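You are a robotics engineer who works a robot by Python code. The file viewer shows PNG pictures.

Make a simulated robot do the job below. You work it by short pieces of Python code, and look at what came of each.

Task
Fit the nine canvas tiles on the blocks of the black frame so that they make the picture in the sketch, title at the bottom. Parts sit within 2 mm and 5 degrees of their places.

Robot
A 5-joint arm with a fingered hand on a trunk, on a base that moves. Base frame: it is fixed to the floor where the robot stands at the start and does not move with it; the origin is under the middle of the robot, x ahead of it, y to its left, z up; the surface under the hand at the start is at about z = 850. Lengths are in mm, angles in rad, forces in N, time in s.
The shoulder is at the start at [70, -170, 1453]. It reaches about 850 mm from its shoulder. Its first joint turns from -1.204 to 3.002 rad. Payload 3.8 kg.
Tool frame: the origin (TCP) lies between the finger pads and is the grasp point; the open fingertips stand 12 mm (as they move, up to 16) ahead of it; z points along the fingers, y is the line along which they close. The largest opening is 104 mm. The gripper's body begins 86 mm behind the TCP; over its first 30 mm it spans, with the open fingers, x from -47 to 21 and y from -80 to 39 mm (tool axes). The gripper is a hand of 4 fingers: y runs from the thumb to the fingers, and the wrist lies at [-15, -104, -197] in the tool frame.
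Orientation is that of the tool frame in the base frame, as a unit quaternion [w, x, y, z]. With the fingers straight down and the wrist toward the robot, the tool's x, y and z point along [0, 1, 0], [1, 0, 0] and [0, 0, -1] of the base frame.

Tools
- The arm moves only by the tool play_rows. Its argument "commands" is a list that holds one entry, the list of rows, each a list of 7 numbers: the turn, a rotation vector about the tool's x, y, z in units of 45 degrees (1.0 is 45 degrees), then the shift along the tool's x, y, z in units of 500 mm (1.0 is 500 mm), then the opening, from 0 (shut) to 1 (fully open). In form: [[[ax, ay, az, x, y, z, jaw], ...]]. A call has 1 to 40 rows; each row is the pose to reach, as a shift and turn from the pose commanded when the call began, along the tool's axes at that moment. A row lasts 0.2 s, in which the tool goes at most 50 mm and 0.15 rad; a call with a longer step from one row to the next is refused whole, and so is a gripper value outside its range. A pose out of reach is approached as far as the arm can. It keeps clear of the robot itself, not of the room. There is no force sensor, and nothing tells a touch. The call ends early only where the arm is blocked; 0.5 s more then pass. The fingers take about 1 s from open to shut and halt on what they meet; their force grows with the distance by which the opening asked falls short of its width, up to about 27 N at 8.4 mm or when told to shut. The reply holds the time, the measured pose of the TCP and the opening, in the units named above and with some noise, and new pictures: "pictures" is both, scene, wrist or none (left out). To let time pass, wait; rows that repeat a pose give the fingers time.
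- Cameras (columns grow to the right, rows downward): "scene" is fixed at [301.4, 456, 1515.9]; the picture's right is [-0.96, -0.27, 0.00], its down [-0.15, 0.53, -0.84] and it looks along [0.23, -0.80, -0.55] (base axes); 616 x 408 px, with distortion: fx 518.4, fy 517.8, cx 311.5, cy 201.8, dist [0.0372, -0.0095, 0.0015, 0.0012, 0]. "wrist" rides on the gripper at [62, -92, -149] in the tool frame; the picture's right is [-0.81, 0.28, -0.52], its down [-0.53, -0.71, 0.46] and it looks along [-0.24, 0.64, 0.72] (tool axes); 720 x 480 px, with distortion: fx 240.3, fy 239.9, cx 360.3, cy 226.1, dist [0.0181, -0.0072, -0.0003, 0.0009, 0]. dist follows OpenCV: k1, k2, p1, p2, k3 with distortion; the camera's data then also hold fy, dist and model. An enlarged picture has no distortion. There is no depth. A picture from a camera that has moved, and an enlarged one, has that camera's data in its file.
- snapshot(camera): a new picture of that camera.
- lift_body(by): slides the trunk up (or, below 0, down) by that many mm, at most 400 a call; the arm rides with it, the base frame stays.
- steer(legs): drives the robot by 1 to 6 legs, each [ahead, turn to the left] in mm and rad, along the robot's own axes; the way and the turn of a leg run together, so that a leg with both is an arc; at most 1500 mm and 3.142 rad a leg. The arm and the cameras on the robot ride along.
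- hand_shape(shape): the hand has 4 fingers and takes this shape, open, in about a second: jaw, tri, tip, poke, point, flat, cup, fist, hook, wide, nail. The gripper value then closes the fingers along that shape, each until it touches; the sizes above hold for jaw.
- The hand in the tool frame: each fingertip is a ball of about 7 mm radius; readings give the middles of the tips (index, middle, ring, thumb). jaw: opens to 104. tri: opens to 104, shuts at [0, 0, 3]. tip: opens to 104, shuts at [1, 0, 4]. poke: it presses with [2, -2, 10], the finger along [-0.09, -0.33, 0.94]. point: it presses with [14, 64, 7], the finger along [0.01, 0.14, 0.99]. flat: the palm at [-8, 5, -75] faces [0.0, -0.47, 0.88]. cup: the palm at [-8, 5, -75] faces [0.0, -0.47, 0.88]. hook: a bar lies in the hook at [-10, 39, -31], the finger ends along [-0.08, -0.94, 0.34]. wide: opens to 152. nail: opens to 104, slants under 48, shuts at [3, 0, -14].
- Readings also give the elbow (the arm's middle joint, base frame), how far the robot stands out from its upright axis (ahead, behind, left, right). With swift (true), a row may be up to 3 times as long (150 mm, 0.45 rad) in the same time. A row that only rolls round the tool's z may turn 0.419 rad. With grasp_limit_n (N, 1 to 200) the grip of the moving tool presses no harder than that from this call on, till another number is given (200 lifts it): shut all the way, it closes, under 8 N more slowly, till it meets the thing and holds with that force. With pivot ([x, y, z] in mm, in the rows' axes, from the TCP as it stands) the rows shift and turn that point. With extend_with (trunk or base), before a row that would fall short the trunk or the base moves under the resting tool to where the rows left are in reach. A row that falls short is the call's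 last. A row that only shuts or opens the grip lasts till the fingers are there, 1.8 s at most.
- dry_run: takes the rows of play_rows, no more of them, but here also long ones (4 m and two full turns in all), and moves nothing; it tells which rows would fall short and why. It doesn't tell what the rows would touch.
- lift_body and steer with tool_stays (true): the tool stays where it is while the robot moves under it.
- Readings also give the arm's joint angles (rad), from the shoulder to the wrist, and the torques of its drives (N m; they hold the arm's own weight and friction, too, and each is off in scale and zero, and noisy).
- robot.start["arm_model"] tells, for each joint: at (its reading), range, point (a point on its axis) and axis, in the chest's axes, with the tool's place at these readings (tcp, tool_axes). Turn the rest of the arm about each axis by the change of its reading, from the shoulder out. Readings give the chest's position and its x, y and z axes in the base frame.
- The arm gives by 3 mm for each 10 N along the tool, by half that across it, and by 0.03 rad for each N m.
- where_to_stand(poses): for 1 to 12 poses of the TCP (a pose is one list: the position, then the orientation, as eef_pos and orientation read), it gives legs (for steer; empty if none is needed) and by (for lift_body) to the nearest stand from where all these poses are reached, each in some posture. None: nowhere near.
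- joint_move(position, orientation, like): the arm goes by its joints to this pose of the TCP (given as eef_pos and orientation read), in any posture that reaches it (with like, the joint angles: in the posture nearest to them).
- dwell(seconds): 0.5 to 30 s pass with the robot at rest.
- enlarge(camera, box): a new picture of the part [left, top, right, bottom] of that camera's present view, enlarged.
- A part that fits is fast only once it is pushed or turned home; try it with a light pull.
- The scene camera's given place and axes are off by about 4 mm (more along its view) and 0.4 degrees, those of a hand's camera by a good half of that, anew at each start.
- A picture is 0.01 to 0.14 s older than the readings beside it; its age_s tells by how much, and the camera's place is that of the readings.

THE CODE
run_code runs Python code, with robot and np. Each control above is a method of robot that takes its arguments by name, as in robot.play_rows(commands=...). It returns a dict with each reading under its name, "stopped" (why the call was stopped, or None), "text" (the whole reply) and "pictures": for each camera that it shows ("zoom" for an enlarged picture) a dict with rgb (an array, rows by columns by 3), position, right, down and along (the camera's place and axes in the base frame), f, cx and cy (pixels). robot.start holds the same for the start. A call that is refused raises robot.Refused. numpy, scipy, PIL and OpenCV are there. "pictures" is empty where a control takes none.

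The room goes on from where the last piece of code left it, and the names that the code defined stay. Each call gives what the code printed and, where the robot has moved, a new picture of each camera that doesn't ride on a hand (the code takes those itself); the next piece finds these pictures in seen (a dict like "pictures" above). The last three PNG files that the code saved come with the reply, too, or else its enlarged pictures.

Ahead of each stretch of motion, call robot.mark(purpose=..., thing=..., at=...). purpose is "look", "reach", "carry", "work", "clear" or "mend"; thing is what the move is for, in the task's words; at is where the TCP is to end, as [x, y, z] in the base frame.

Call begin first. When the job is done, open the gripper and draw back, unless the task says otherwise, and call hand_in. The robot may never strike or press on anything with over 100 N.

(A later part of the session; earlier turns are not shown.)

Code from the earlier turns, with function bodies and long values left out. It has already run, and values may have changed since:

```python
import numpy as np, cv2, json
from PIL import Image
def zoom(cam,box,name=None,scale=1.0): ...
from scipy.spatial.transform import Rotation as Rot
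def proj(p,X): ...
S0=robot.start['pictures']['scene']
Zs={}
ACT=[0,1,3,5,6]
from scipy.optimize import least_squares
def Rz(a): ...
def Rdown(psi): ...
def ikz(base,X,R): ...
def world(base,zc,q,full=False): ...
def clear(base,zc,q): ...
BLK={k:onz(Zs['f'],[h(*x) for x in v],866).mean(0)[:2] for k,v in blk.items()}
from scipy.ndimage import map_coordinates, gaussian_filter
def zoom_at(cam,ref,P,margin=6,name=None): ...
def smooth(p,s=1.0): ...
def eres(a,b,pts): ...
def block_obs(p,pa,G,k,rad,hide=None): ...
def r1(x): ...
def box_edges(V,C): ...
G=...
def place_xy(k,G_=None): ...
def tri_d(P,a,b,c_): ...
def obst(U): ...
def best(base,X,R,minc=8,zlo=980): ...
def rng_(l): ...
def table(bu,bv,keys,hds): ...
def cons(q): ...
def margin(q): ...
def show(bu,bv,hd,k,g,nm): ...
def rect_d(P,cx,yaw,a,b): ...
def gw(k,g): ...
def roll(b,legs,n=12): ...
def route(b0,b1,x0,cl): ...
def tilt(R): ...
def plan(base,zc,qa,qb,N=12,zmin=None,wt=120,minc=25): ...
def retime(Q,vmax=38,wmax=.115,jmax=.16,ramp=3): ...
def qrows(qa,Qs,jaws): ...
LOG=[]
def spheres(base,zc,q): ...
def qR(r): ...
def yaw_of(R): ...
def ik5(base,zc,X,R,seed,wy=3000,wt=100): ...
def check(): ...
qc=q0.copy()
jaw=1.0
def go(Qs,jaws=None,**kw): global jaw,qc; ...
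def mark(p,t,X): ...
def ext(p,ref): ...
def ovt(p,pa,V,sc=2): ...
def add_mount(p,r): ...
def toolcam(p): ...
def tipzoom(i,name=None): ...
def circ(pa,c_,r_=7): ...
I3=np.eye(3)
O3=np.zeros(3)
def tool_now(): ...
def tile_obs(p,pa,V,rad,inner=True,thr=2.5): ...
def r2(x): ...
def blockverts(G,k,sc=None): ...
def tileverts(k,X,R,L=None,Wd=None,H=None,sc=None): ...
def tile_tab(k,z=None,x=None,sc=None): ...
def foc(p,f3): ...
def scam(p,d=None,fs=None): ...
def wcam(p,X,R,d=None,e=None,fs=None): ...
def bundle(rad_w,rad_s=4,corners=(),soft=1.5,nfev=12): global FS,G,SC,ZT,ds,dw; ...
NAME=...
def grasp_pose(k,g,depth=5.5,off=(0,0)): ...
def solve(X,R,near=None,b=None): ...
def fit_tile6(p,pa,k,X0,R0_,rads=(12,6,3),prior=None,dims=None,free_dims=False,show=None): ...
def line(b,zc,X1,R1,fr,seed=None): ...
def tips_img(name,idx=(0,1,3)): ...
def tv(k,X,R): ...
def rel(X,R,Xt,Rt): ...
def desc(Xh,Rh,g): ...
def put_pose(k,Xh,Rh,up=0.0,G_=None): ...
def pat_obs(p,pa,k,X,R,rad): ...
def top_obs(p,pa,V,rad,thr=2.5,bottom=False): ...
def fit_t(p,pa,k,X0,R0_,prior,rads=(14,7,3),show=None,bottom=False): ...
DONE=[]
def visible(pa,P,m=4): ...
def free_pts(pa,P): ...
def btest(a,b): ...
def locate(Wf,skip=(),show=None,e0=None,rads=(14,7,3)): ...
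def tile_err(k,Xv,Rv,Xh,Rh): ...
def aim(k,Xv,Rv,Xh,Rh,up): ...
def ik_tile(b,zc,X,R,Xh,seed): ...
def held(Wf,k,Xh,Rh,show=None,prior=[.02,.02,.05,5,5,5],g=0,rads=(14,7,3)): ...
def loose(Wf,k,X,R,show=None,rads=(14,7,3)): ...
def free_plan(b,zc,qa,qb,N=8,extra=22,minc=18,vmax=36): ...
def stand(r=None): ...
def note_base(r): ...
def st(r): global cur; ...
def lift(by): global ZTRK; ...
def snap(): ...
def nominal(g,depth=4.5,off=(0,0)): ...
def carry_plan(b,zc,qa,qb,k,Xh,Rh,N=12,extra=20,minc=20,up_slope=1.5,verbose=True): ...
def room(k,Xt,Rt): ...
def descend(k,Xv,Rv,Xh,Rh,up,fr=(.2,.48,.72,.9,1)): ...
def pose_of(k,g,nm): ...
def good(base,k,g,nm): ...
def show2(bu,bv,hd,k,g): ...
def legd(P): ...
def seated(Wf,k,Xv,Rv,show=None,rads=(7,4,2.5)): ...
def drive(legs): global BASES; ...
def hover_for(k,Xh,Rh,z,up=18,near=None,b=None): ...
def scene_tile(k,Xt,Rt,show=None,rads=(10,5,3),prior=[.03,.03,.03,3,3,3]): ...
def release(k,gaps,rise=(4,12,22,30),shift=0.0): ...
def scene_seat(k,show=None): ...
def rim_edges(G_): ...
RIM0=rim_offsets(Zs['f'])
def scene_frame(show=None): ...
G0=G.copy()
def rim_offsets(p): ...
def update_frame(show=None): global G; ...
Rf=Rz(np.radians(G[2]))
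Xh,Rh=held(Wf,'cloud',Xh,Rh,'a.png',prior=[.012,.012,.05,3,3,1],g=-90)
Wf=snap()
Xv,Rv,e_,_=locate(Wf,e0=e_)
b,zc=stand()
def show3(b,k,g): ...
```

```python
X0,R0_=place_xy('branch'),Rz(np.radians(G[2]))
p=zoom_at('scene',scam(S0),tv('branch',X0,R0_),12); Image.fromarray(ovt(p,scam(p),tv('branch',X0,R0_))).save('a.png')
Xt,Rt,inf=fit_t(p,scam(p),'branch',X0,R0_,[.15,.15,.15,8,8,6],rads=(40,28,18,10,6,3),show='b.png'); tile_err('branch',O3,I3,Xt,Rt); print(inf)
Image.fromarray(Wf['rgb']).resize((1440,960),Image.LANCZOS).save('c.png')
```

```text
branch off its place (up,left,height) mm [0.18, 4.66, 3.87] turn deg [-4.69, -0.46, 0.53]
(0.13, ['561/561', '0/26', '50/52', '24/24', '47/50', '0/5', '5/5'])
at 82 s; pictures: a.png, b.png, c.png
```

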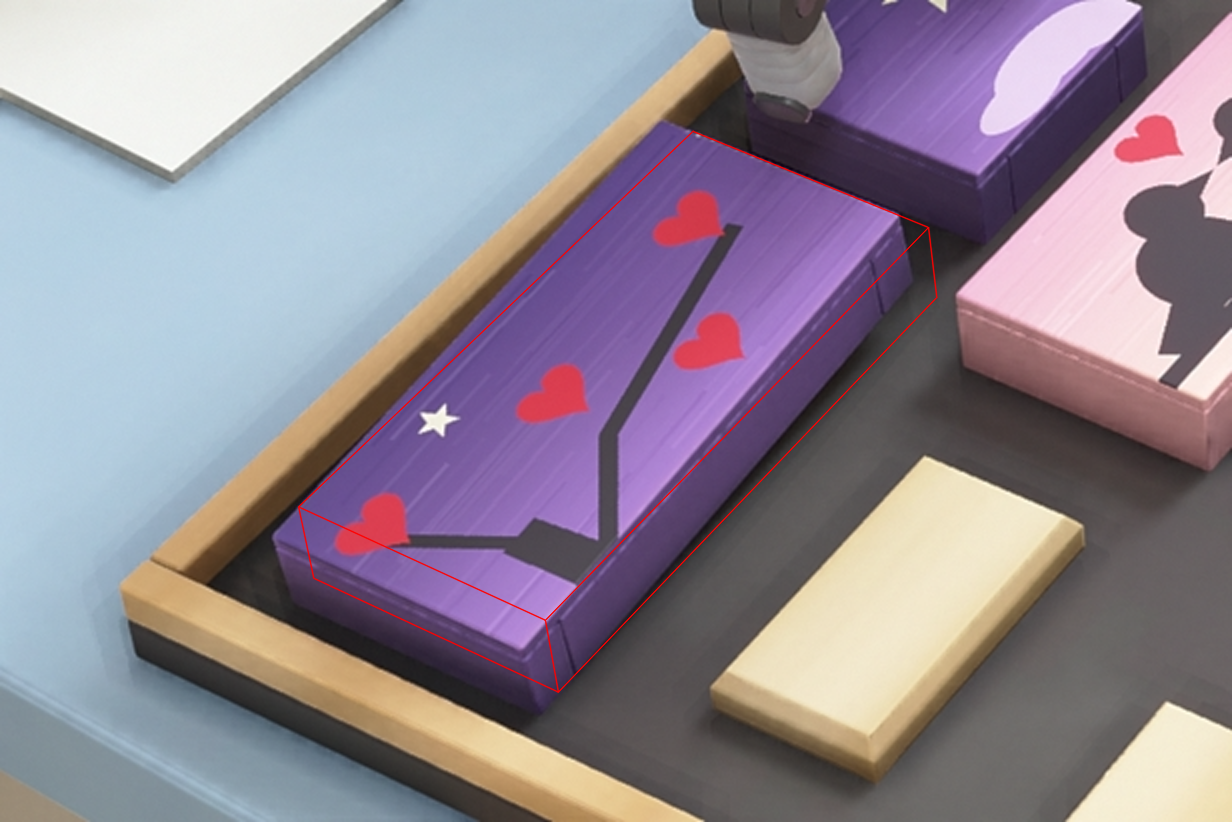

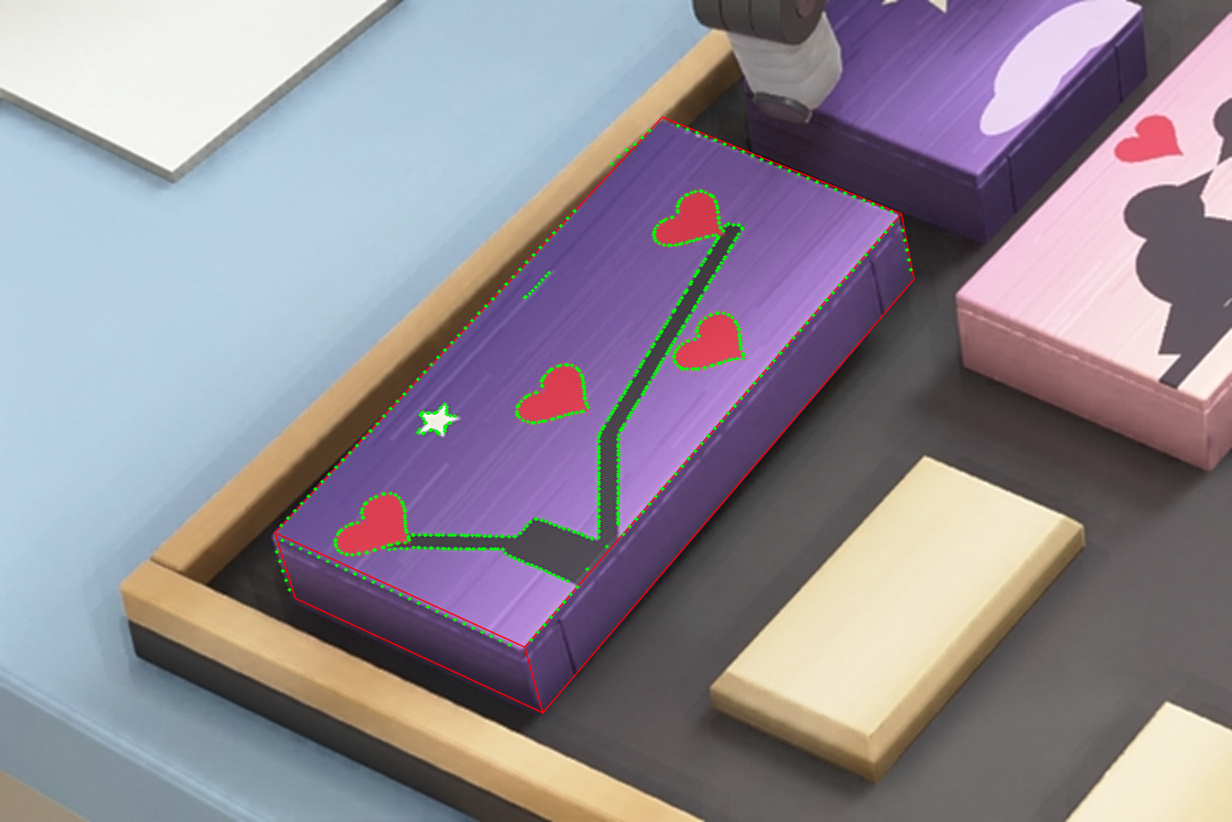

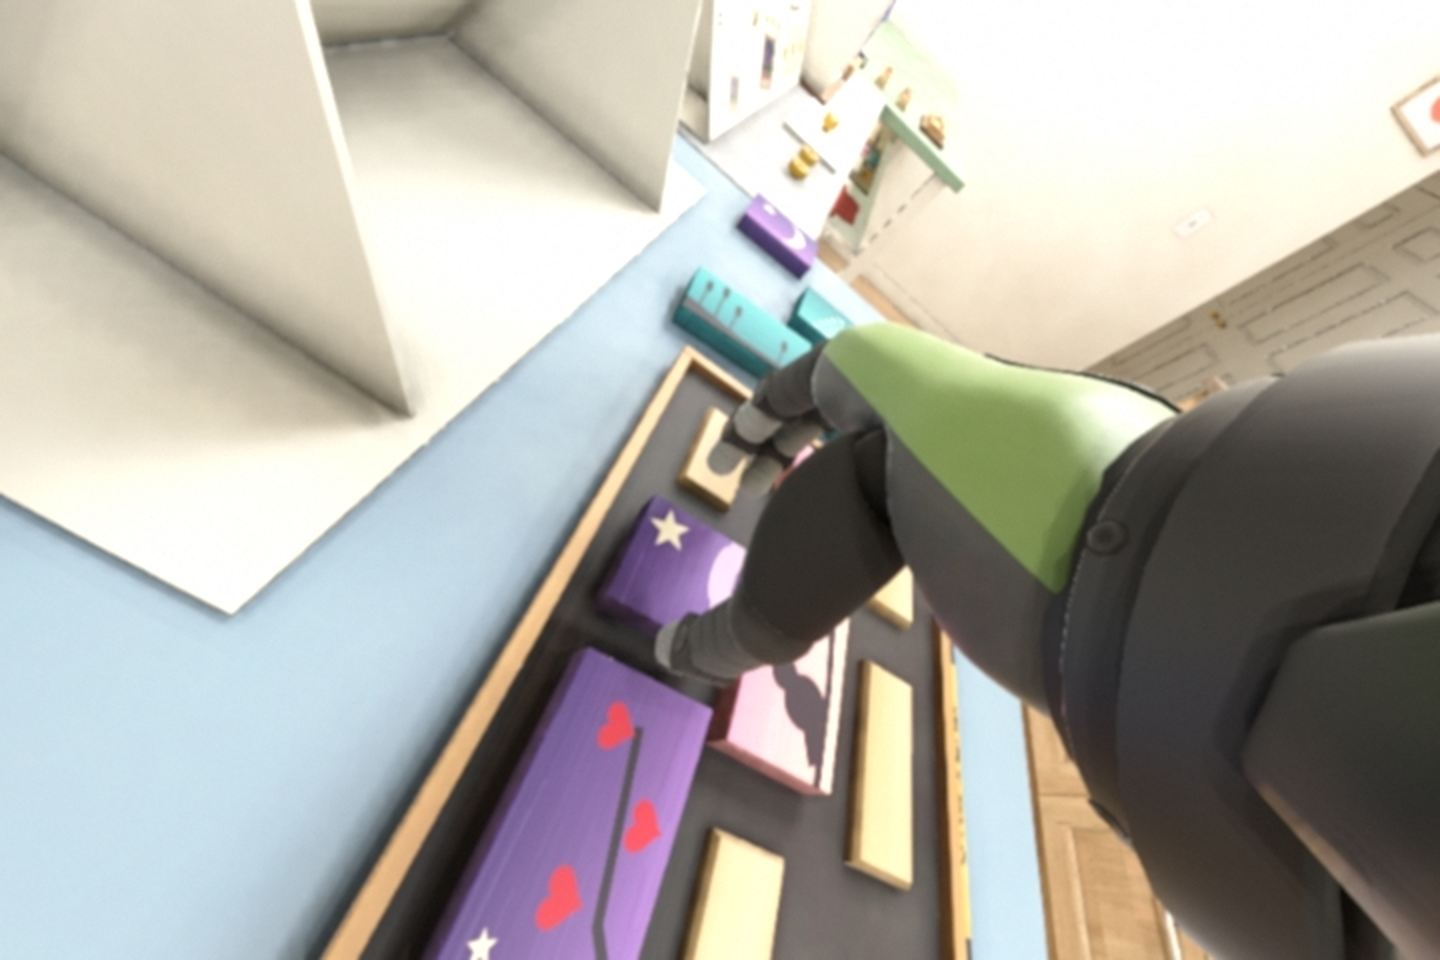

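```python
import inspect
np.set_printoptions(precision=2,suppress=True)
Xb0,Rb0=place_xy('branch'),Rz(np.radians(G[2]))
X1=Xb0+Rb0@np.array([0,4.6,3.8]); R1=Rb0@Rot.from_rotvec(np.radians([-4.7,0,0])).as_matrix()
Xbr,Rbr=scene_tile('branch',X1,R1,show='a.png',rads=(10,5,3))
Wf=snap(); Image.fromarray(Wf['rgb']).resize((1440,960),Image.LANCZOS).save('b.png')
s=robot.snapshot(camera='scene')['pictures']['scene']; Image.fromarray(s['rgb']).resize((1232,816),Image.LANCZOS).save('c.png')
print(cur['fingertips'], cur['eef_pos'])
for k in BLK: print(k, place_xy(k))
```

```text
scene:  branch off its place (up,left,height) mm [0.09, 4.74, 3.95] turn deg [-4.66, -0.41, 0.52]
    (0.14, ['561/561', '0/30', '56/62', '28/28', '54/57', '0/6', '6/6'])
[[9.1, 38.5, 3.7], [-9.0, 39.4, 5.1], [-25.2, -7.1, -56.6], [-0.1, -40.4, 2.7]] [641.5, -211.3, 904.5]
moon [ 624.6  -284.11  859.57]
cloud [ 641.68 -208.92  859.57]
branch [ 661.62 -121.13  859.57]
hill [ 558.69 -281.88  859.57]
birds [ 578.63 -194.09  859.57]
trunk [601.32 -94.18 859.57]
refl [ 498.28 -255.42  859.57]
reeds [ 520.97 -155.5   859.57]
root [540.91 -67.71 859.57]
at 82 s; pictures: a.png, b.png, c.png
```

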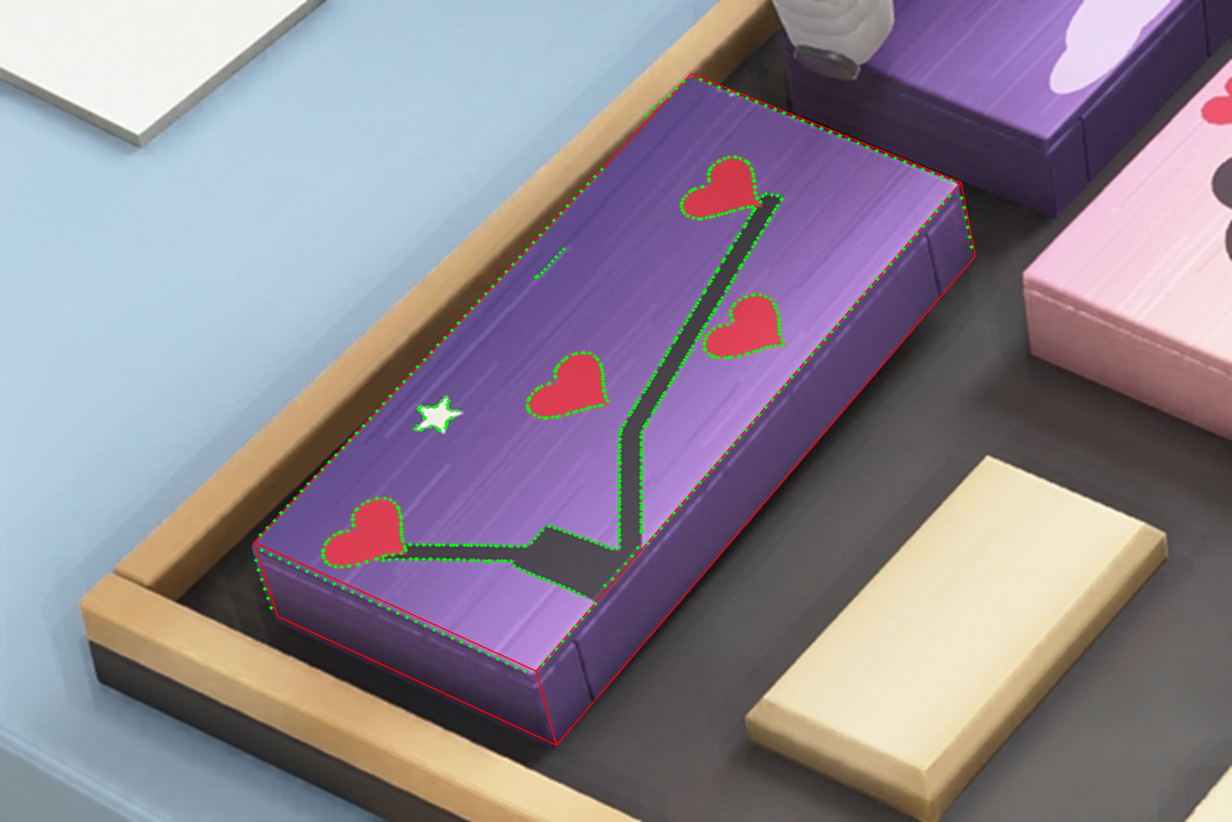

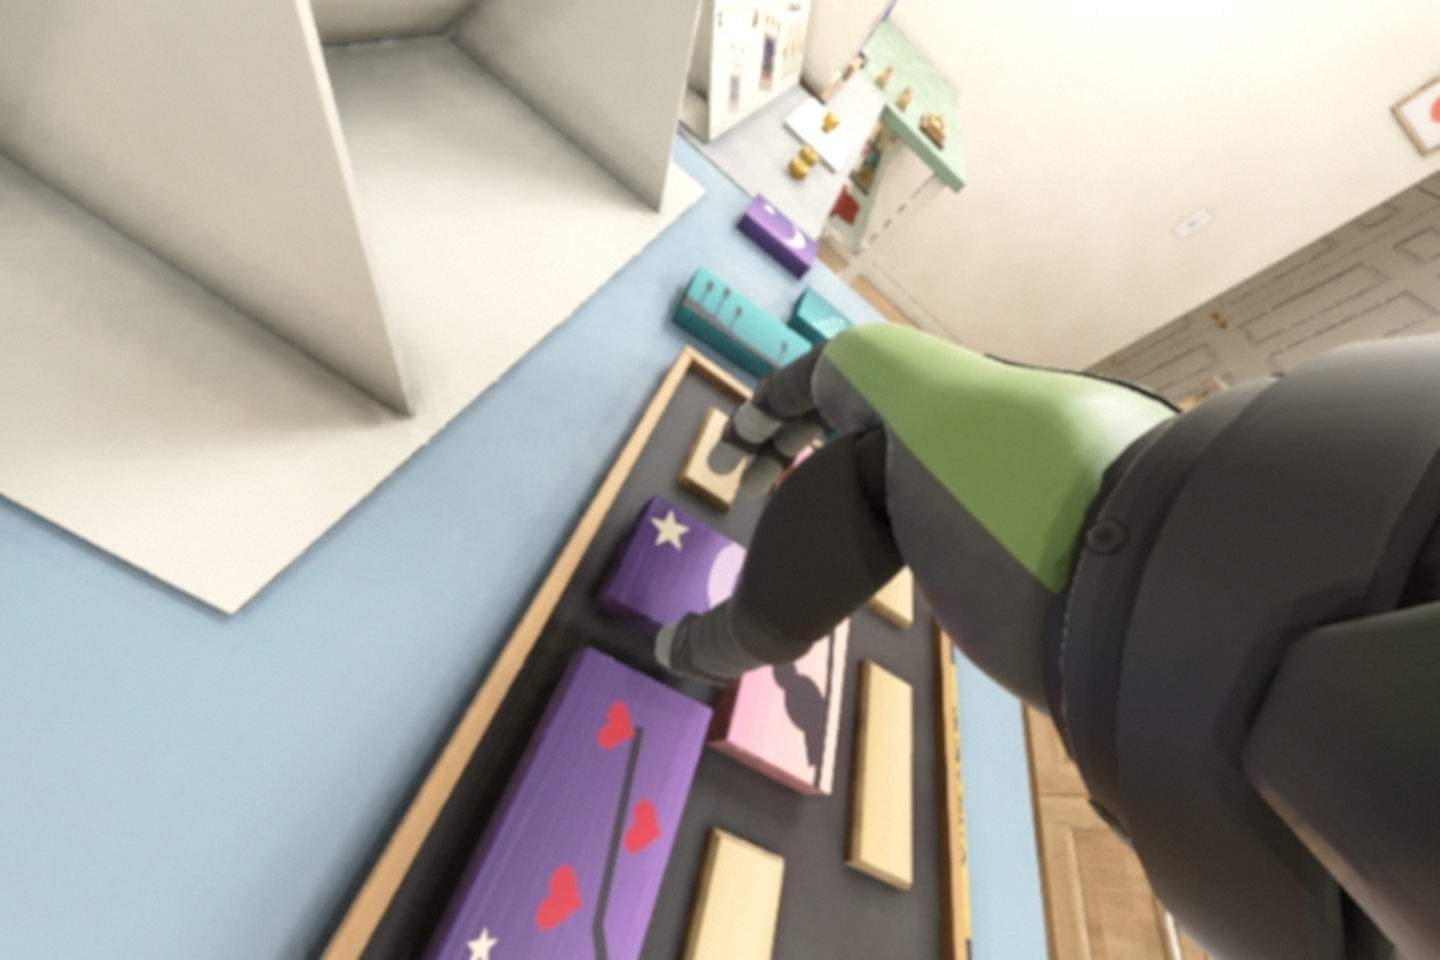

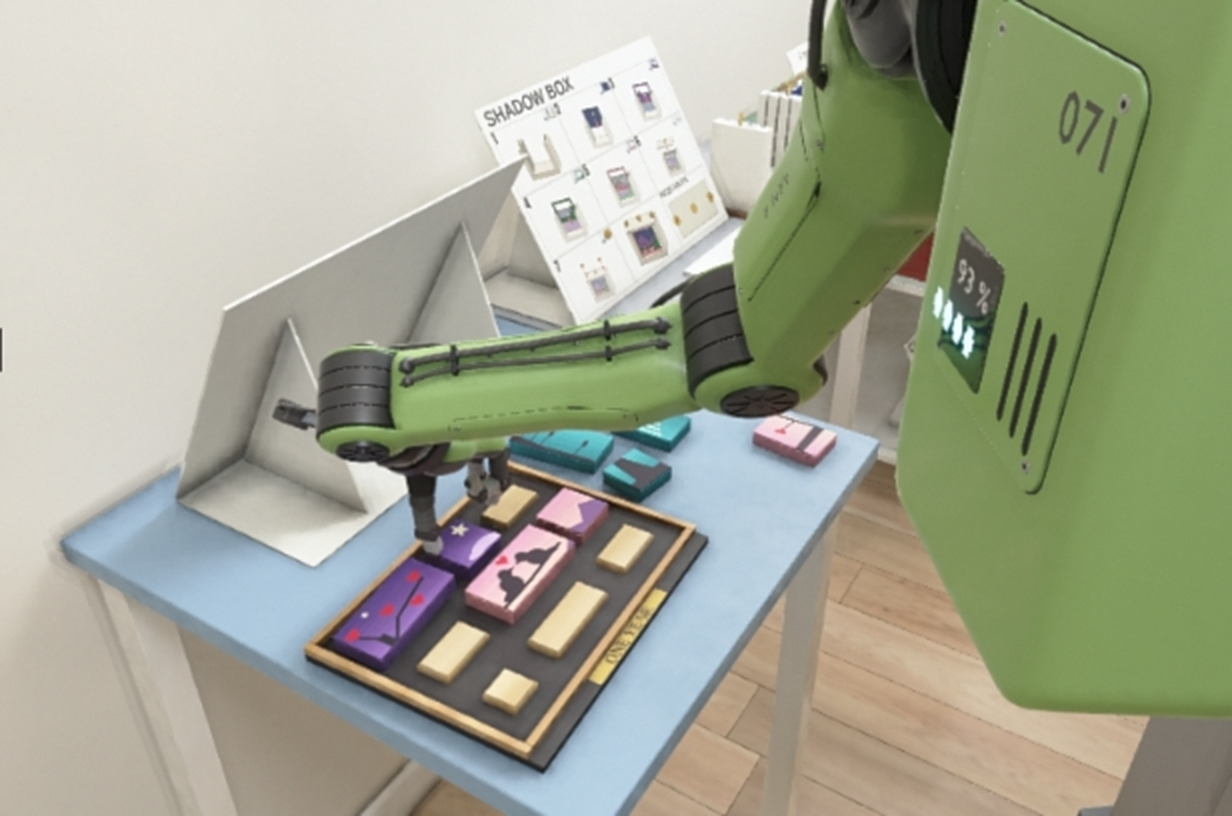

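```python
b,zc=stand(); print(b,np.degrees(b[2]),zc,qc[ACT])
for hd in (21.35,16,12):
    bb=np.array([b[0],b[1],np.radians(hd)])
    show3(bb,'branch',0)
    for k,g in (('refl',-90),('reeds',0),('root',0),('moon',90),('trunk',-90)): show3(bb,k,g)
    print()
for r in LOG[-14:]: print(r['t'],r['eef_pos'],r['finger_gap'],[r['fingertips'][i] for i in (0,1,3)])
```

```text
[148.15 145.58   0.37] 21.380315667902718 1445.7475611460945 [ 0.03  0.6   1.35 -1.73  2.02]
branch   0 hd 21.4 | | 
refl   -90 hd 21.4 | [-0.83, 1.1, 0.85, 0.32, 1.58] z1396 m0.32 [2.0, 1.8, 0.2, 92.6] | [-0.28, 0.52, 1.19, -1.29, 2.22] z1547 m0.72 [0.7, 0.8, 0.3, 113.9] 
reeds    0 hd 21.4 | | 
root     0 hd 21.4 | [-0.67, 0.86, 1.05, -0.08, 1.45] z1483 m0.49 [1.0, 0.5, 0.1, 88.8] | [-0.72, 0.89, 2.34, -1.22, 1.33] z1319 m0.17 [0.9, 0.5, 0.1, 58.5] [-1.07, 1.73, 2.51, -1.29, 2.24] z1259 m0.00 [1.5, 1.7, 0.1, 19.3] 
moon    90 hd 21.4 | [-0.95, 1.4, 0.42, 0.8, 1.89] z1220 m0.20 [3.1, 1.1, 0.5, 132.2] | [-1.1, 1.69, 1.07, 1.03, 0.84] z1284 m0.05 [2.2, 2.1, 0.3, 162.6] 
trunk  -90 hd 21.4 | [-0.61, 0.79, 0.3, 0.67, 1.31] z1470 m0.27 [2.7, 2.3, 0.5, 57.0] | 

branch   0 hd 16.0 | | 
refl   -90 hd 16.0 | [-0.88, 1.22, 1.02, 0.23, 1.63] z1372 m0.27 [2.3, 2.2, 0.2, 102.4] | [-0.3, 0.56, 1.44, -1.49, 2.15] z1494 m0.52 [0.8, 0.7, 0.2, 135.3] 
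reeds    0 hd 16.0 | [0.31, 0.68, 0.39, -0.89, 1.71] z1484 m0.36 [2.0, 2.1, 0.3, 42.3] | 
root     0 hd 16.0 | [-0.81, 1.05, 1.35, -0.24, 1.6] z1427 m0.34 [1.2, 0.9, 0.0, 98.3] | [-0.55, 0.62, 2.26, -1.21, 0.97] z1342 m0.26 [0.9, 0.5, 0.3, 90.9] 
moon    90 hd 16.0 | [-0.97, 1.5, 0.57, 0.71, 1.92] z1216 m0.18 [3.2, 1.4, 0.5, 141.1] | [-1.07, 1.81, 1.13, 1.02, 0.89] z1259 m0.08 [2.3, 2.0, 0.3, 161.3] 
trunk  -90 hd 16.0 | [-0.69, 0.85, 0.58, 0.5, 1.32] z1467 m0.47 [1.9, 1.7, 0.4, 70.4] | 

branch   0 hd 12.0 | | 
refl   -90 hd 12.0 | [-0.91, 1.32, 1.12, 0.17, 1.68] z1352 m0.25 [2.7, 2.8, 0.2, 107.9] | [-0.28, 0.58, 1.62, -1.64, 2.08] z1449 m0.37 [0.9, 0.7, 0.1, 145.8] 
reeds    0 hd 12.0 | [0.26, 0.67, 0.65, -1.07, 1.69] z1460 m0.62 [1.1, 1.1, 0.2, 62.0] | [-0.51, 0.53, 1.67, -0.62, 0.82] z1486 m0.64 [0.7, 0.1, 0.4, 137.6] [-0.91, 1.36, 2.28, -0.97, 1.7] z1307 m0.23 [2.4, 1.3, 0.4, 39.8] 
root     0 hd 12.0 | [-0.88, 1.21, 1.49, -0.31, 1.71] z1390 m0.27 [1.6, 1.4, 0.1, 88.7] | [-0.46, 0.49, 2.22, -1.21, 0.78] z1349 m0.29 [1.0, 0.5, 0.4, 107.7] 
moon    90 hd 12.0 | [-0.98, 1.59, 0.65, 0.66, 1.95] z1205 m0.18 [3.3, 1.6, 0.5, 148.6] | [-1.04, 1.9, 1.17, 1.02, 0.93] z1236 m0.12 [2.3, 1.8, 0.3, 159.6] 
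trunk  -90 hd 12.0 | [-0.74, 0.92, 0.77, 0.39, 1.34] z1454 m0.41 [1.6, 1.5, 0.3, 82.4] | 

52.7 [416.8, -373.6, 930.5] 63.7 [[9.5, 38.5, 3.8], [-8.7, 38.3, 4.3], [0.5, -38.8, 3.2]]
54.0 [416.5, -374.7, 866.9] 63.7 [[9.5, 38.5, 3.8], [-8.7, 38.3, 4.3], [0.5, -38.8, 3.2]]
55.5 [416.2, -374.5, 866.6] 45.0 [[8.7, 27.9, 3.9], [-8.7, 27.9, 3.7], [0.2, -32.6, 3.3]]
56.6 [417.1, -373.7, 896.6] 45.1 [[8.9, 28.2, 4.1], [-8.7, 27.9, 3.7], [-0.7, -34.1, 3.6]]
60.0 [578.1, -196.5, 894.7] 45.1 [[8.9, 28.2, 4.1], [-8.7, 27.9, 3.7], [-0.7, -34.1, 3.6]]
61.3 [579.8, -196.0, 875.9] 45.1 [[8.6, 27.8, 4.2], [-8.7, 27.9, 3.7], [0.4, -33.6, 3.6]]
63.6 [580.2, -196.4, 906.0] 63.2 [[9.1, 39.1, 3.9], [-8.2, 38.8, 4.1], [0.5, -39.5, 3.1]]
66.7 [613.4, -487.8, 1055.4] 63.2 [[9.1, 39.1, 3.9], [-8.2, 38.8, 4.1], [0.5, -39.5, 3.1]]
69.4 [614.3, -486.6, 868.1] 63.2 [[9.1, 39.1, 3.9], [-8.2, 38.8, 4.1], [0.5, -39.5, 3.1]]
70.9 [614.6, -487.5, 864.6] 46.0 [[8.8, 30.1, 4.1], [-8.5, 30.0, 3.9], [-0.5, -31.5, 3.7]]
73.8 [614.9, -487.3, 1067.4] 44.6 [[9.0, 29.4, 4.2], [-9.4, 29.1, 3.7], [-0.5, -31.5, 3.7]]
78.4 [641.5, -210.1, 897.2] 44.7 [[9.0, 29.4, 4.2], [-9.4, 29.1, 3.7], [-0.5, -31.5, 3.7]]
79.7 [642.0, -209.8, 881.1] 44.7 [[9.0, 29.4, 4.2], [-9.4, 29.1, 3.7], [-0.5, -31.5, 3.7]]
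81.8 [641.5, -211.3, 904.5] 64.2 [[9.1, 38.5, 3.7], [-9.0, 39.4, 5.1], [-0.1, -40.4, 2.7]]
at 82 s; pictures: none, as the robot has not moved
```

```python
for hd in (30,26,21.38,16,12,6,0):
    bb=np.array([b[0],b[1],np.radians(hd)])
    for g in (0,-90,90,180):
        X,R=pose_of('branch',g,'put')
        S_=ikz(bb,X,R)
        if S_: print(hd,g,[(np.round(q[ACT],2).tolist(),round(z),round(clear(bb,z,q))) for q,z in S_])
```

```text
30 0 [([-0.27, 0.56, 1.13, -0.44, 1.02], 1546, 34), ([-1.1, 1.64, 1.96, -0.81, 2.29], 1336, 34)]
30 -90 [([0.05, 0.52, 1.2, -1.66, 2.18], 1471, 34)]
30 90 [([-1.06, 1.66, 1.44, 0.59, 0.95], 1325, 34)]
26 0 [([0.28, 0.4, 0.08, 0.15, 0.67], 1621, 34), ([-0.11, 0.47, 0.93, -0.34, 0.85], 1574, 34)]
26 -90 [([0.06, 0.54, 1.48, -1.91, 2.11], 1395, 34)]
26 90 [([-1.03, 1.75, 1.49, 0.58, 1.0], 1304, 34)]
21.38 0 [([0.2, 0.37, 0.36, -0.03, 0.62], 1617, 34), ([0.1, 0.38, 0.59, -0.16, 0.66], 1606, 34)]
21.38 90 [([-0.99, 1.87, 1.54, 0.58, 1.05], 1275, 34)]
16 90 [([-0.92, 2.01, 1.6, 0.6, 1.13], 1232, 34)]
12 90 [([-0.85, 2.12, 1.63, 0.64, 1.2], 1189, 34)]
6 90 [([-0.63, 2.32, 1.65, 0.81, 1.38], 1069, 34), ([-0.34, 2.45, 1.47, 1.2, 1.62], 891, 34)]
at 82 s; pictures: none, as the robot has not moved
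```

```python
Rf=Rz(np.radians(G[2]))
def lean(R,R0): return np.degrees(Rf.T@Rot.from_matrix(R@R0.T).as_rotvec()).round(1)
X,R=pose_of('branch',0,'put'); X=X+Rf@np.array([0,4.7,2])
for hd in (30,21.38,16,12):
    bb=np.array([b[0],b[1],np.radians(hd)])
    for z in (1400,1446,1486):
        for seed in ([-.3,.55,0,1.3,0,-.5,.9],[-1,1.6,0,1.9,0,-.8,2.2]):
            q=ik5(bb,z,X,R,np.array(seed)); Xq,Rq=world(bb,z,q)
            print(hd,z,q[ACT],'err',(Xq-X).round(1),'lean about up,left,z',lean(Rq,R),'m',round(margin(q),2))
print('nudge')
P=place_xy('branch')+Rf@np.array([0,50.65+12,17+4])
for g in (-120,-90,-60,-30,0):
    R=Rdown(np.radians(G[2]+g))
    for hd in (21.38,):
        bb=np.array([b[0],b[1],np.radians(hd)])
        q=ik5(bb,zc,P,R,qc); Xq,Rq=world(bb,zc,q); print(g,hd,q[ACT],(Xq-P).round(1),lean(Rq,R),round(margin(q),2),round(clear(bb,zc,q)))
```

```text
30 1400 [-0.62  0.93  1.79 -0.81  1.45] err [-0. -0. -0.] lean about up,left,z [ 0.  -4.1 -0. ] m 0.53
30 1400 [-0.62  0.93  1.79 -0.81  1.45] err [-0. -0. -0.] lean about up,left,z [ 0.  -4.1 -0. ] m 0.53
30 1446 [-0.51  0.77  1.62 -0.73  1.27] err [-0.  0. -0.] lean about up,left,z [-0.5 -2.7 -0. ] m 0.65
30 1446 [-0.51  0.77  1.62 -0.73  1.27] err [-0.  0. -0.] lean about up,left,z [-0.5 -2.7 -0. ] m 0.65
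30 1486 [-0.41  0.67  1.45 -0.64  1.15] err [-0.  0. -0.] lean about up,left,z [-0.4 -1.4 -0. ] m 0.74
30 1486 [-0.41  0.67  1.45 -0.64  1.15] err [-0.  0. -0.] lean about up,left,z [-0.4 -1.4 -0. ] m 0.74
21.38 1400 [-0.36  0.69  1.78 -0.9   1.01] err [-0.  0. -0.] lean about up,left,z [-2.6 -5.7 -0. ] m 0.73
21.38 1400 [-0.36  0.69  1.78 -0.9   1.01] err [-0.  0. -0.] lean about up,left,z [-2.6 -5.7 -0. ] m 0.73
21.38 1446 [-0.3   0.6   1.61 -0.8   0.92] err [-0.  0. -0.] lean about up,left,z [-2.1 -3.7 -0. ] m 0.85
21.38 1446 [-0.3   0.6   1.61 -0.8   0.92] err [-0.  0. -0.] lean about up,left,z [-2.1 -3.7 -0. ] m 0.85
21.38 1486 [-0.24  0.53  1.43 -0.69  0.85] err [-0.  0. -0.] lean about up,left,z [-1.5 -2.3 -0. ] m 0.91
21.38 1486 [-0.24  0.53  1.43 -0.69  0.85] err [-0.  0. -0.] lean about up,left,z [-1.5 -2.3 -0. ] m 0.91
16 1400 [-0.23  0.56  1.76 -0.96  0.77] err [-0.  0. -0.] lean about up,left,z [-4.  -5.1 -0. ] m 0.76
16 1400 [-0.23  0.56  1.76 -0.96  0.77] err [-0.  0. -0.] lean about up,left,z [-4.  -5.1 -0. ] m 0.76
16 1446 [-0.19  0.49  1.58 -0.84  0.72] err [-0.  0. -0.] lean about up,left,z [-3.  -3.3 -0. ] m 0.89
16 1446 [-0.19  0.49  1.58 -0.84  0.72] err [-0.  0. -0.] lean about up,left,z [-3.  -3.3 -0. ] m 0.89
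16 1486 [-0.14  0.44  1.41 -0.71  0.68] err [-0.  0. -0.] lean about up,left,z [-2.1 -2.2 -0. ] m 0.84
16 1486 [-0.14  0.44  1.41 -0.71  0.68] err [-0.  0. -0.] lean about up,left,z [-2.1 -2.2 -0. ] m 0.84
12 1400 [-0.14  0.46  1.73 -1.    0.61] err [-0.  0. -0.] lean about up,left,z [-4.6 -4.  -0. ] m 0.78
12 1400 [-0.14  0.46  1.73 -1.    0.61] err [-0.  0. -0.] lean about up,left,z [-4.6 -4.  -0. ] m 0.78
12 1446 [-0.11  0.41  1.56 -0.86  0.58] err [-0.  0. -0.] lean about up,left,z [-3.2 -2.7 -0. ] m 0.81
12 1446 [-0.11  0.41  1.56 -0.86  0.58] err [-0.  0. -0.] lean about up,left,z [-3.2 -2.7 -0. ] m 0.81
12 1486 [-0.07  0.37  1.38 -0.73  0.56] err [-0.  0. -0.] lean about up,left,z [-2.3 -1.8 -0. ] m 0.78
12 1486 [-0.07  0.37  1.38 -0.73  0.56] err [-0.  0. -0.] lean about up,left,z [-2.3 -1.8 -0. ] m 0.78
nudge
-120 21.38 [ 0.41  0.33  0.95 -1.87  2.46] [-0. -0.  0.] [ 5.4  0.1 -0. ] 0.13 32
-90 21.38 [ 0.22  0.37  1.27 -1.74  2.02] [-0. -0.  0.] [12.5  2.9 -0. ] 0.26 25
-60 21.38 [ 0.06  0.41  1.45 -1.52  1.62] [-0. -0.  0.] [12.6  5.9  0. ] 0.48 24
-30 21.38 [-0.07  0.44  1.56 -1.25  1.23] [ 0. -0.  0.] [7.2 5.7 0. ] 0.76 29
0 21.38 [-0.19  0.48  1.61 -0.92  0.81] [-0.  0. -0.] [-0.7 -0.9 -0. ] 0.88 37
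at 82 s; pictures: none, as the robot has not moved
```

```python
b,zc=stand()
Xg=place_xy('branch')+Rf@np.array([0.1,4.7+1.3,0]); Xg[2]=878.3; Rg=Rdown(np.radians(G[2]+0.3))
qg=ik5(b,zc,Xg,Rg,np.array([-.3,.6,0,1.6,0,-.8,.92])); qh=ik5(b,zc,Xg+[0,0,24],Rg,qg)
print(lean(world(b,zc,qg)[1],Rg),lean(world(b,zc,qh)[1],Rg))
Qs=free_plan(b,zc,qc,qh)
for q in Qs:
    X,R=world(b,zc,q); print(X.round(0),round(tilt(R),1),round(np.degrees(yaw_of(R))),round(clear(b,zc,q)))
```

```text
[-2.1 -3.7 -0. ] [-2.4 -4.7 -0. ]
  rows 16 max tilt 5.0 tips low [893.0, 896.0, 899.0, 900.0, 900.0, 900.0, 900.0, 900.0, 901.0, 901.0, 900.0, 898.0, 896.0, 892.0, 889.0, 888.0] min clr 62.0
[ 644. -209.  905.] 1.6 -100 63
[ 648. -205.  908.] 1.0 -95 64
[ 654. -199.  910.] 0.3 -89 66
[ 658. -192.  911.] 0.6 -83 67
[ 662. -186.  912.] 1.0 -76 67
[ 665. -179.  912.] 1.2 -70 67
[ 667. -171.  912.] 1.2 -63 67
[ 668. -164.  912.] 1.1 -57 67
[ 670. -157.  912.] 0.7 -51 68
[ 670. -149.  912.] 0.3 -44 68
[ 670. -142.  911.] 0.6 -38 68
[ 669. -134.  910.] 1.5 -31 68
[ 668. -127.  909.] 2.6 -25 66
[ 666. -121.  906.] 3.8 -19 64
[ 664. -117.  904.] 4.8 -15 63
[ 663. -115.  902.] 5.3 -12 62
at 82 s; pictures: none, as the robot has not moved
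```

```python
mark('mend',NAME['branch'],Xg)
r=go(Qs,pictures='none')
Wf=snap(); Image.fromarray(Wf['rgb']).resize((1440,960),Image.LANCZOS).save('b.png')
Xv,Rv,e,Z=locate(Wf,show='c.png')
p=zoom_at('wrist',wcam(Wf,Xv,Rv),tv('branch',Xbr,Rbr),12)
Xt,Rt,inf=fit_t(p,wcam(p,Xv,Rv),'branch',Xbr,Rbr,[.03,.03,.03,3,3,3],rads=(10,5,3),show='a.png'); tile_err('branch',O3,I3,Xt,Rt); print(inf)
Xc,Rc=world(b,zc,qc); print('vision-cmd',Rf.T@(Xv-Xc),lean(Rv,Rc))
```

```text
t 85.3 stopped None | eef [664.4, -115.7, 902.6] gap 64.3 chest [147.5, 145.8, 1446.6] tips [[9.1, 38.5, 3.7], [-9.0, 39.4, 5.1], [-0.1, -40.4, 2.7]] tau [2.84, 9.1, 4.89, 0.27, 0.12]
  eef-cmd [ 1.4  -0.43  0.31] deg [0.18, 0.0, -0.18] | eef-fk(q) [0.59 1.19 0.8 ] | dq mrad [ 0.  2. -6.  6.  3.]
  frame fit: e mrad,mm [0.83, 0.32, 0.33, -1.04, -0.81, 1.77] {'moon': (71, 0.05), 'trunk': (106, 0.09), 'root': (103, 0.12)}
  branch off its place (up,left,height) mm [-0.09, 4.82, 3.86] turn deg [-4.85, -0.44, 0.4]
(0.13, ['454/454', '59/67', '3/3', '62/62', '0/3', '7/7'])
vision-cmd [ 0.42 -1.77  1.68] [ 0.2 -0.  -0.1]
at 85 s; pictures: scene, b.png, c.png, a.png
```

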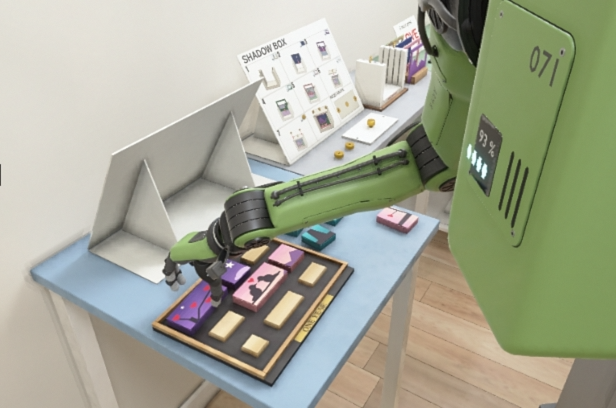

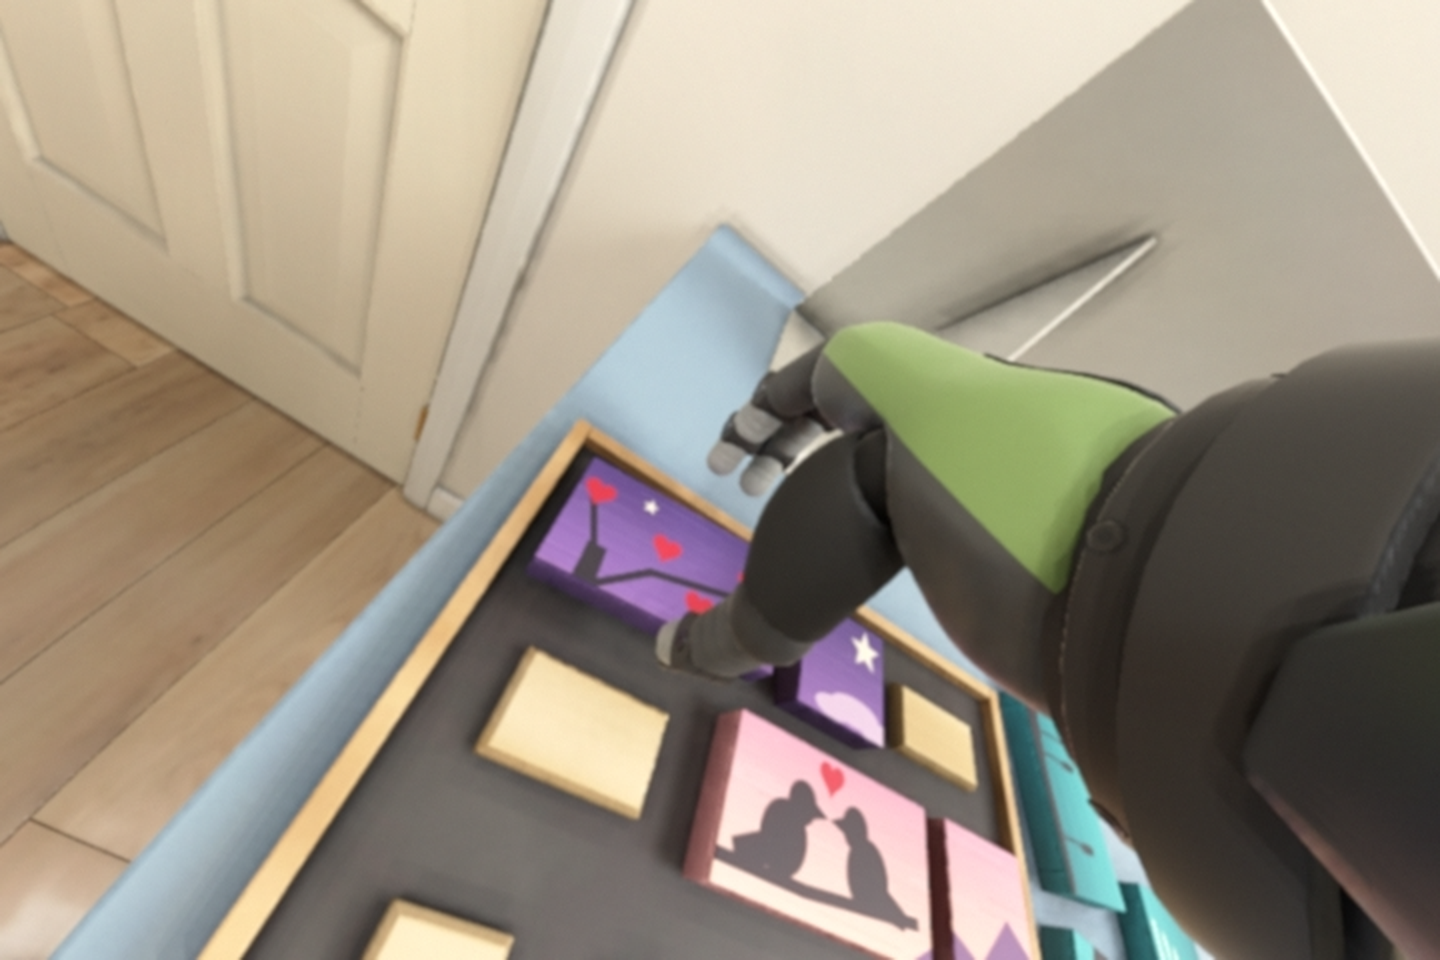

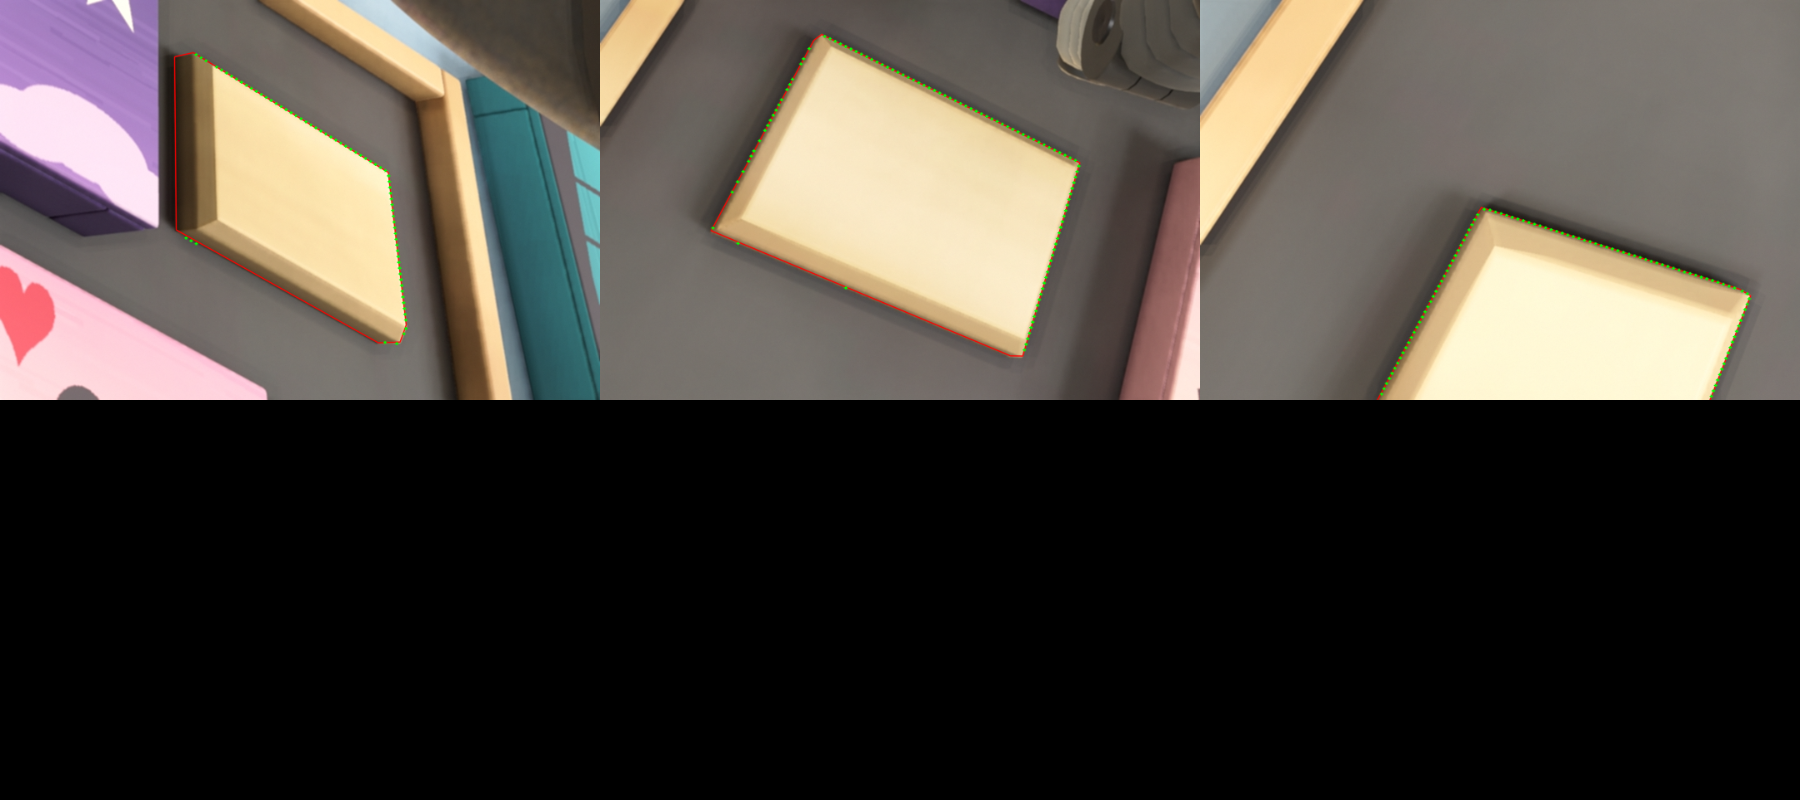

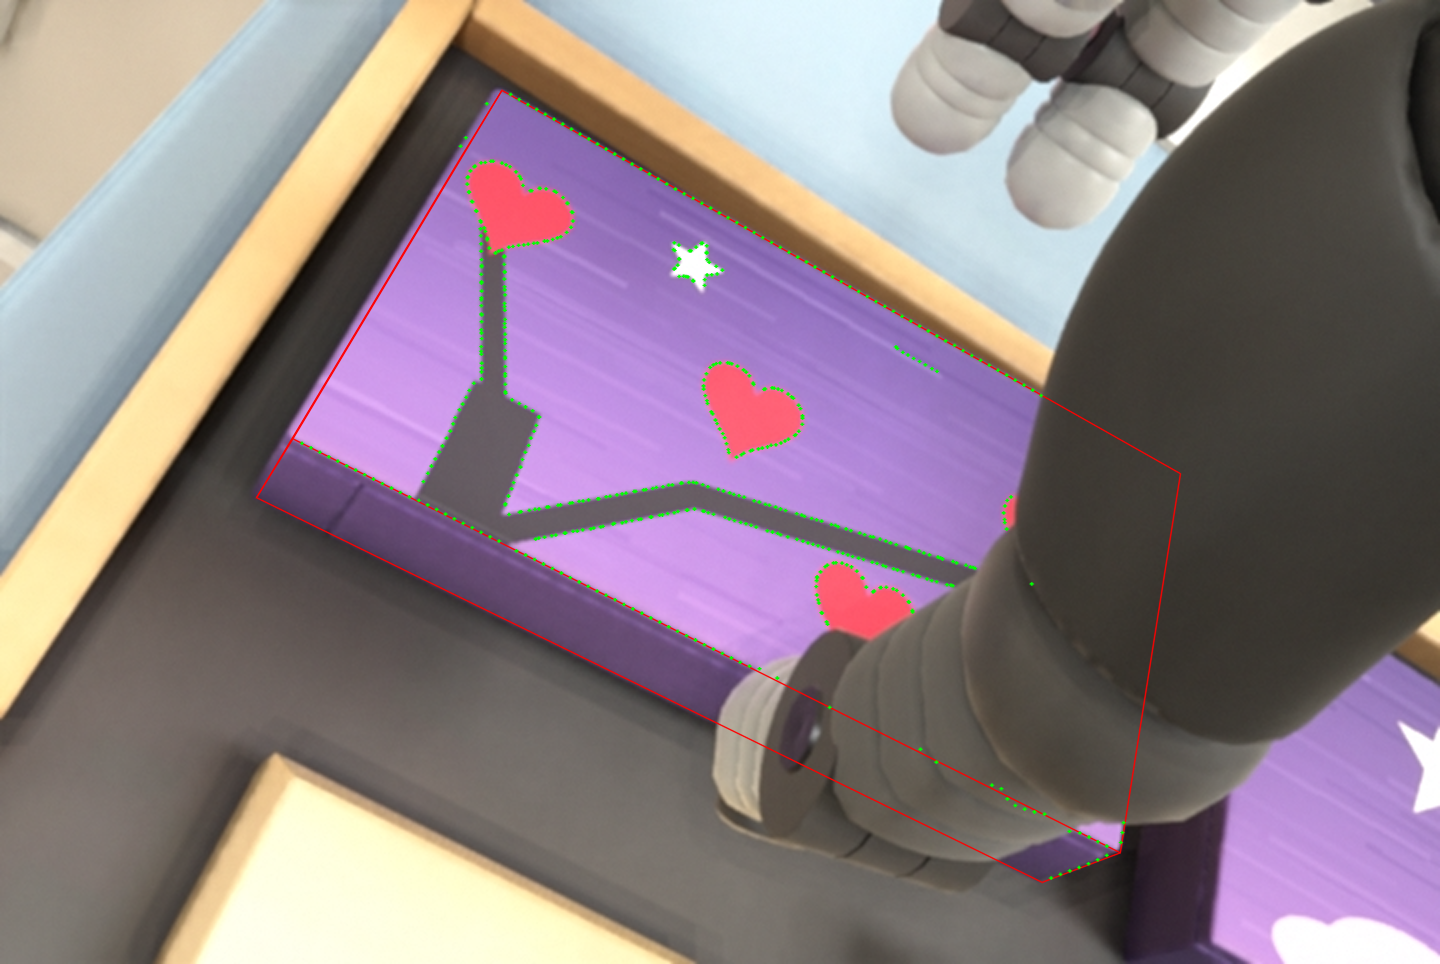

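```python
b,zc=stand(); dv=Xv-Xc
Xg1=Xg-dv*[1,1,.7]+Rf@np.array([0.2,0,0])
Qs=line(b,zc,Xg1,Rg,(.15,.45,.75,.93,1))
mark('mend',NAME['branch'],Xg1)
r=go(Qs+[Qs[-1]],[jaw]*5+[0],grasp_limit_n=5,pictures='none')
Wf=snap(); Xv,Rv,e,Z=locate(Wf,e0=e)
p=zoom_at('wrist',wcam(Wf,Xv,Rv),tv('branch',Xt,Rt),30)
Xt,Rt,inf=fit_t(p,wcam(p,Xv,Rv),'branch',Xt,Rt,[.03,.03,.03,3,3,3],rads=(10,5,3),show='a.png'); tile_err('branch',O3,I3,Xt,Rt); print(inf)
Xs,Rs=scene_tile('branch',Xt,Rt,show='b.png')
Xc,Rc=world(b,zc,qc); print('vision-cmd',Rf.T@(Xv-Xc),lean(Rv,Rc))
```

```text
t 87.8 stopped None | eef [664.1, -114.6, 878.1] gap 46.8 chest [147.7, 146.0, 1446.6] tips [[9.0, 28.9, 3.9], [-9.3, 28.3, 4.4], [-0.2, -34.3, 2.6]] tau [2.12, 8.72, 4.51, 0.4, 0.14]
  eef-cmd [ 0.91 -1.11  0.98] deg [-0.03, 0.01, -0.09] | eef-fk(q) [-0.88  0.2   0.8 ] | dq mrad [ 4.  2. -5.  2.  1.]
  frame fit: e mrad,mm [0.08, 0.82, 0.61, -0.3, -0.6, 1.19] {'moon': (71, 0.05), 'trunk': (128, 0.17)}
  branch off its place (up,left,height) mm [-0.24, 4.73, 4.0] turn deg [-4.7, -0.7, 0.1]
(0.14, ['396/396', '41/42', '8/8', '41/41', '0/5', '6/6'])
  scene:  branch off its place (up,left,height) mm [-0.07, 4.66, 3.96] turn deg [-4.68, -0.52, 0.19]
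    (0.13, ['436/437', '0/29', '40/44', '9/11', '50/51', '0/6', '6/6'])
vision-cmd [ 1.39 -1.51  1.77] [-0.  -0.  -0.1]
at 88 s; pictures: scene, a.png, b.png
```

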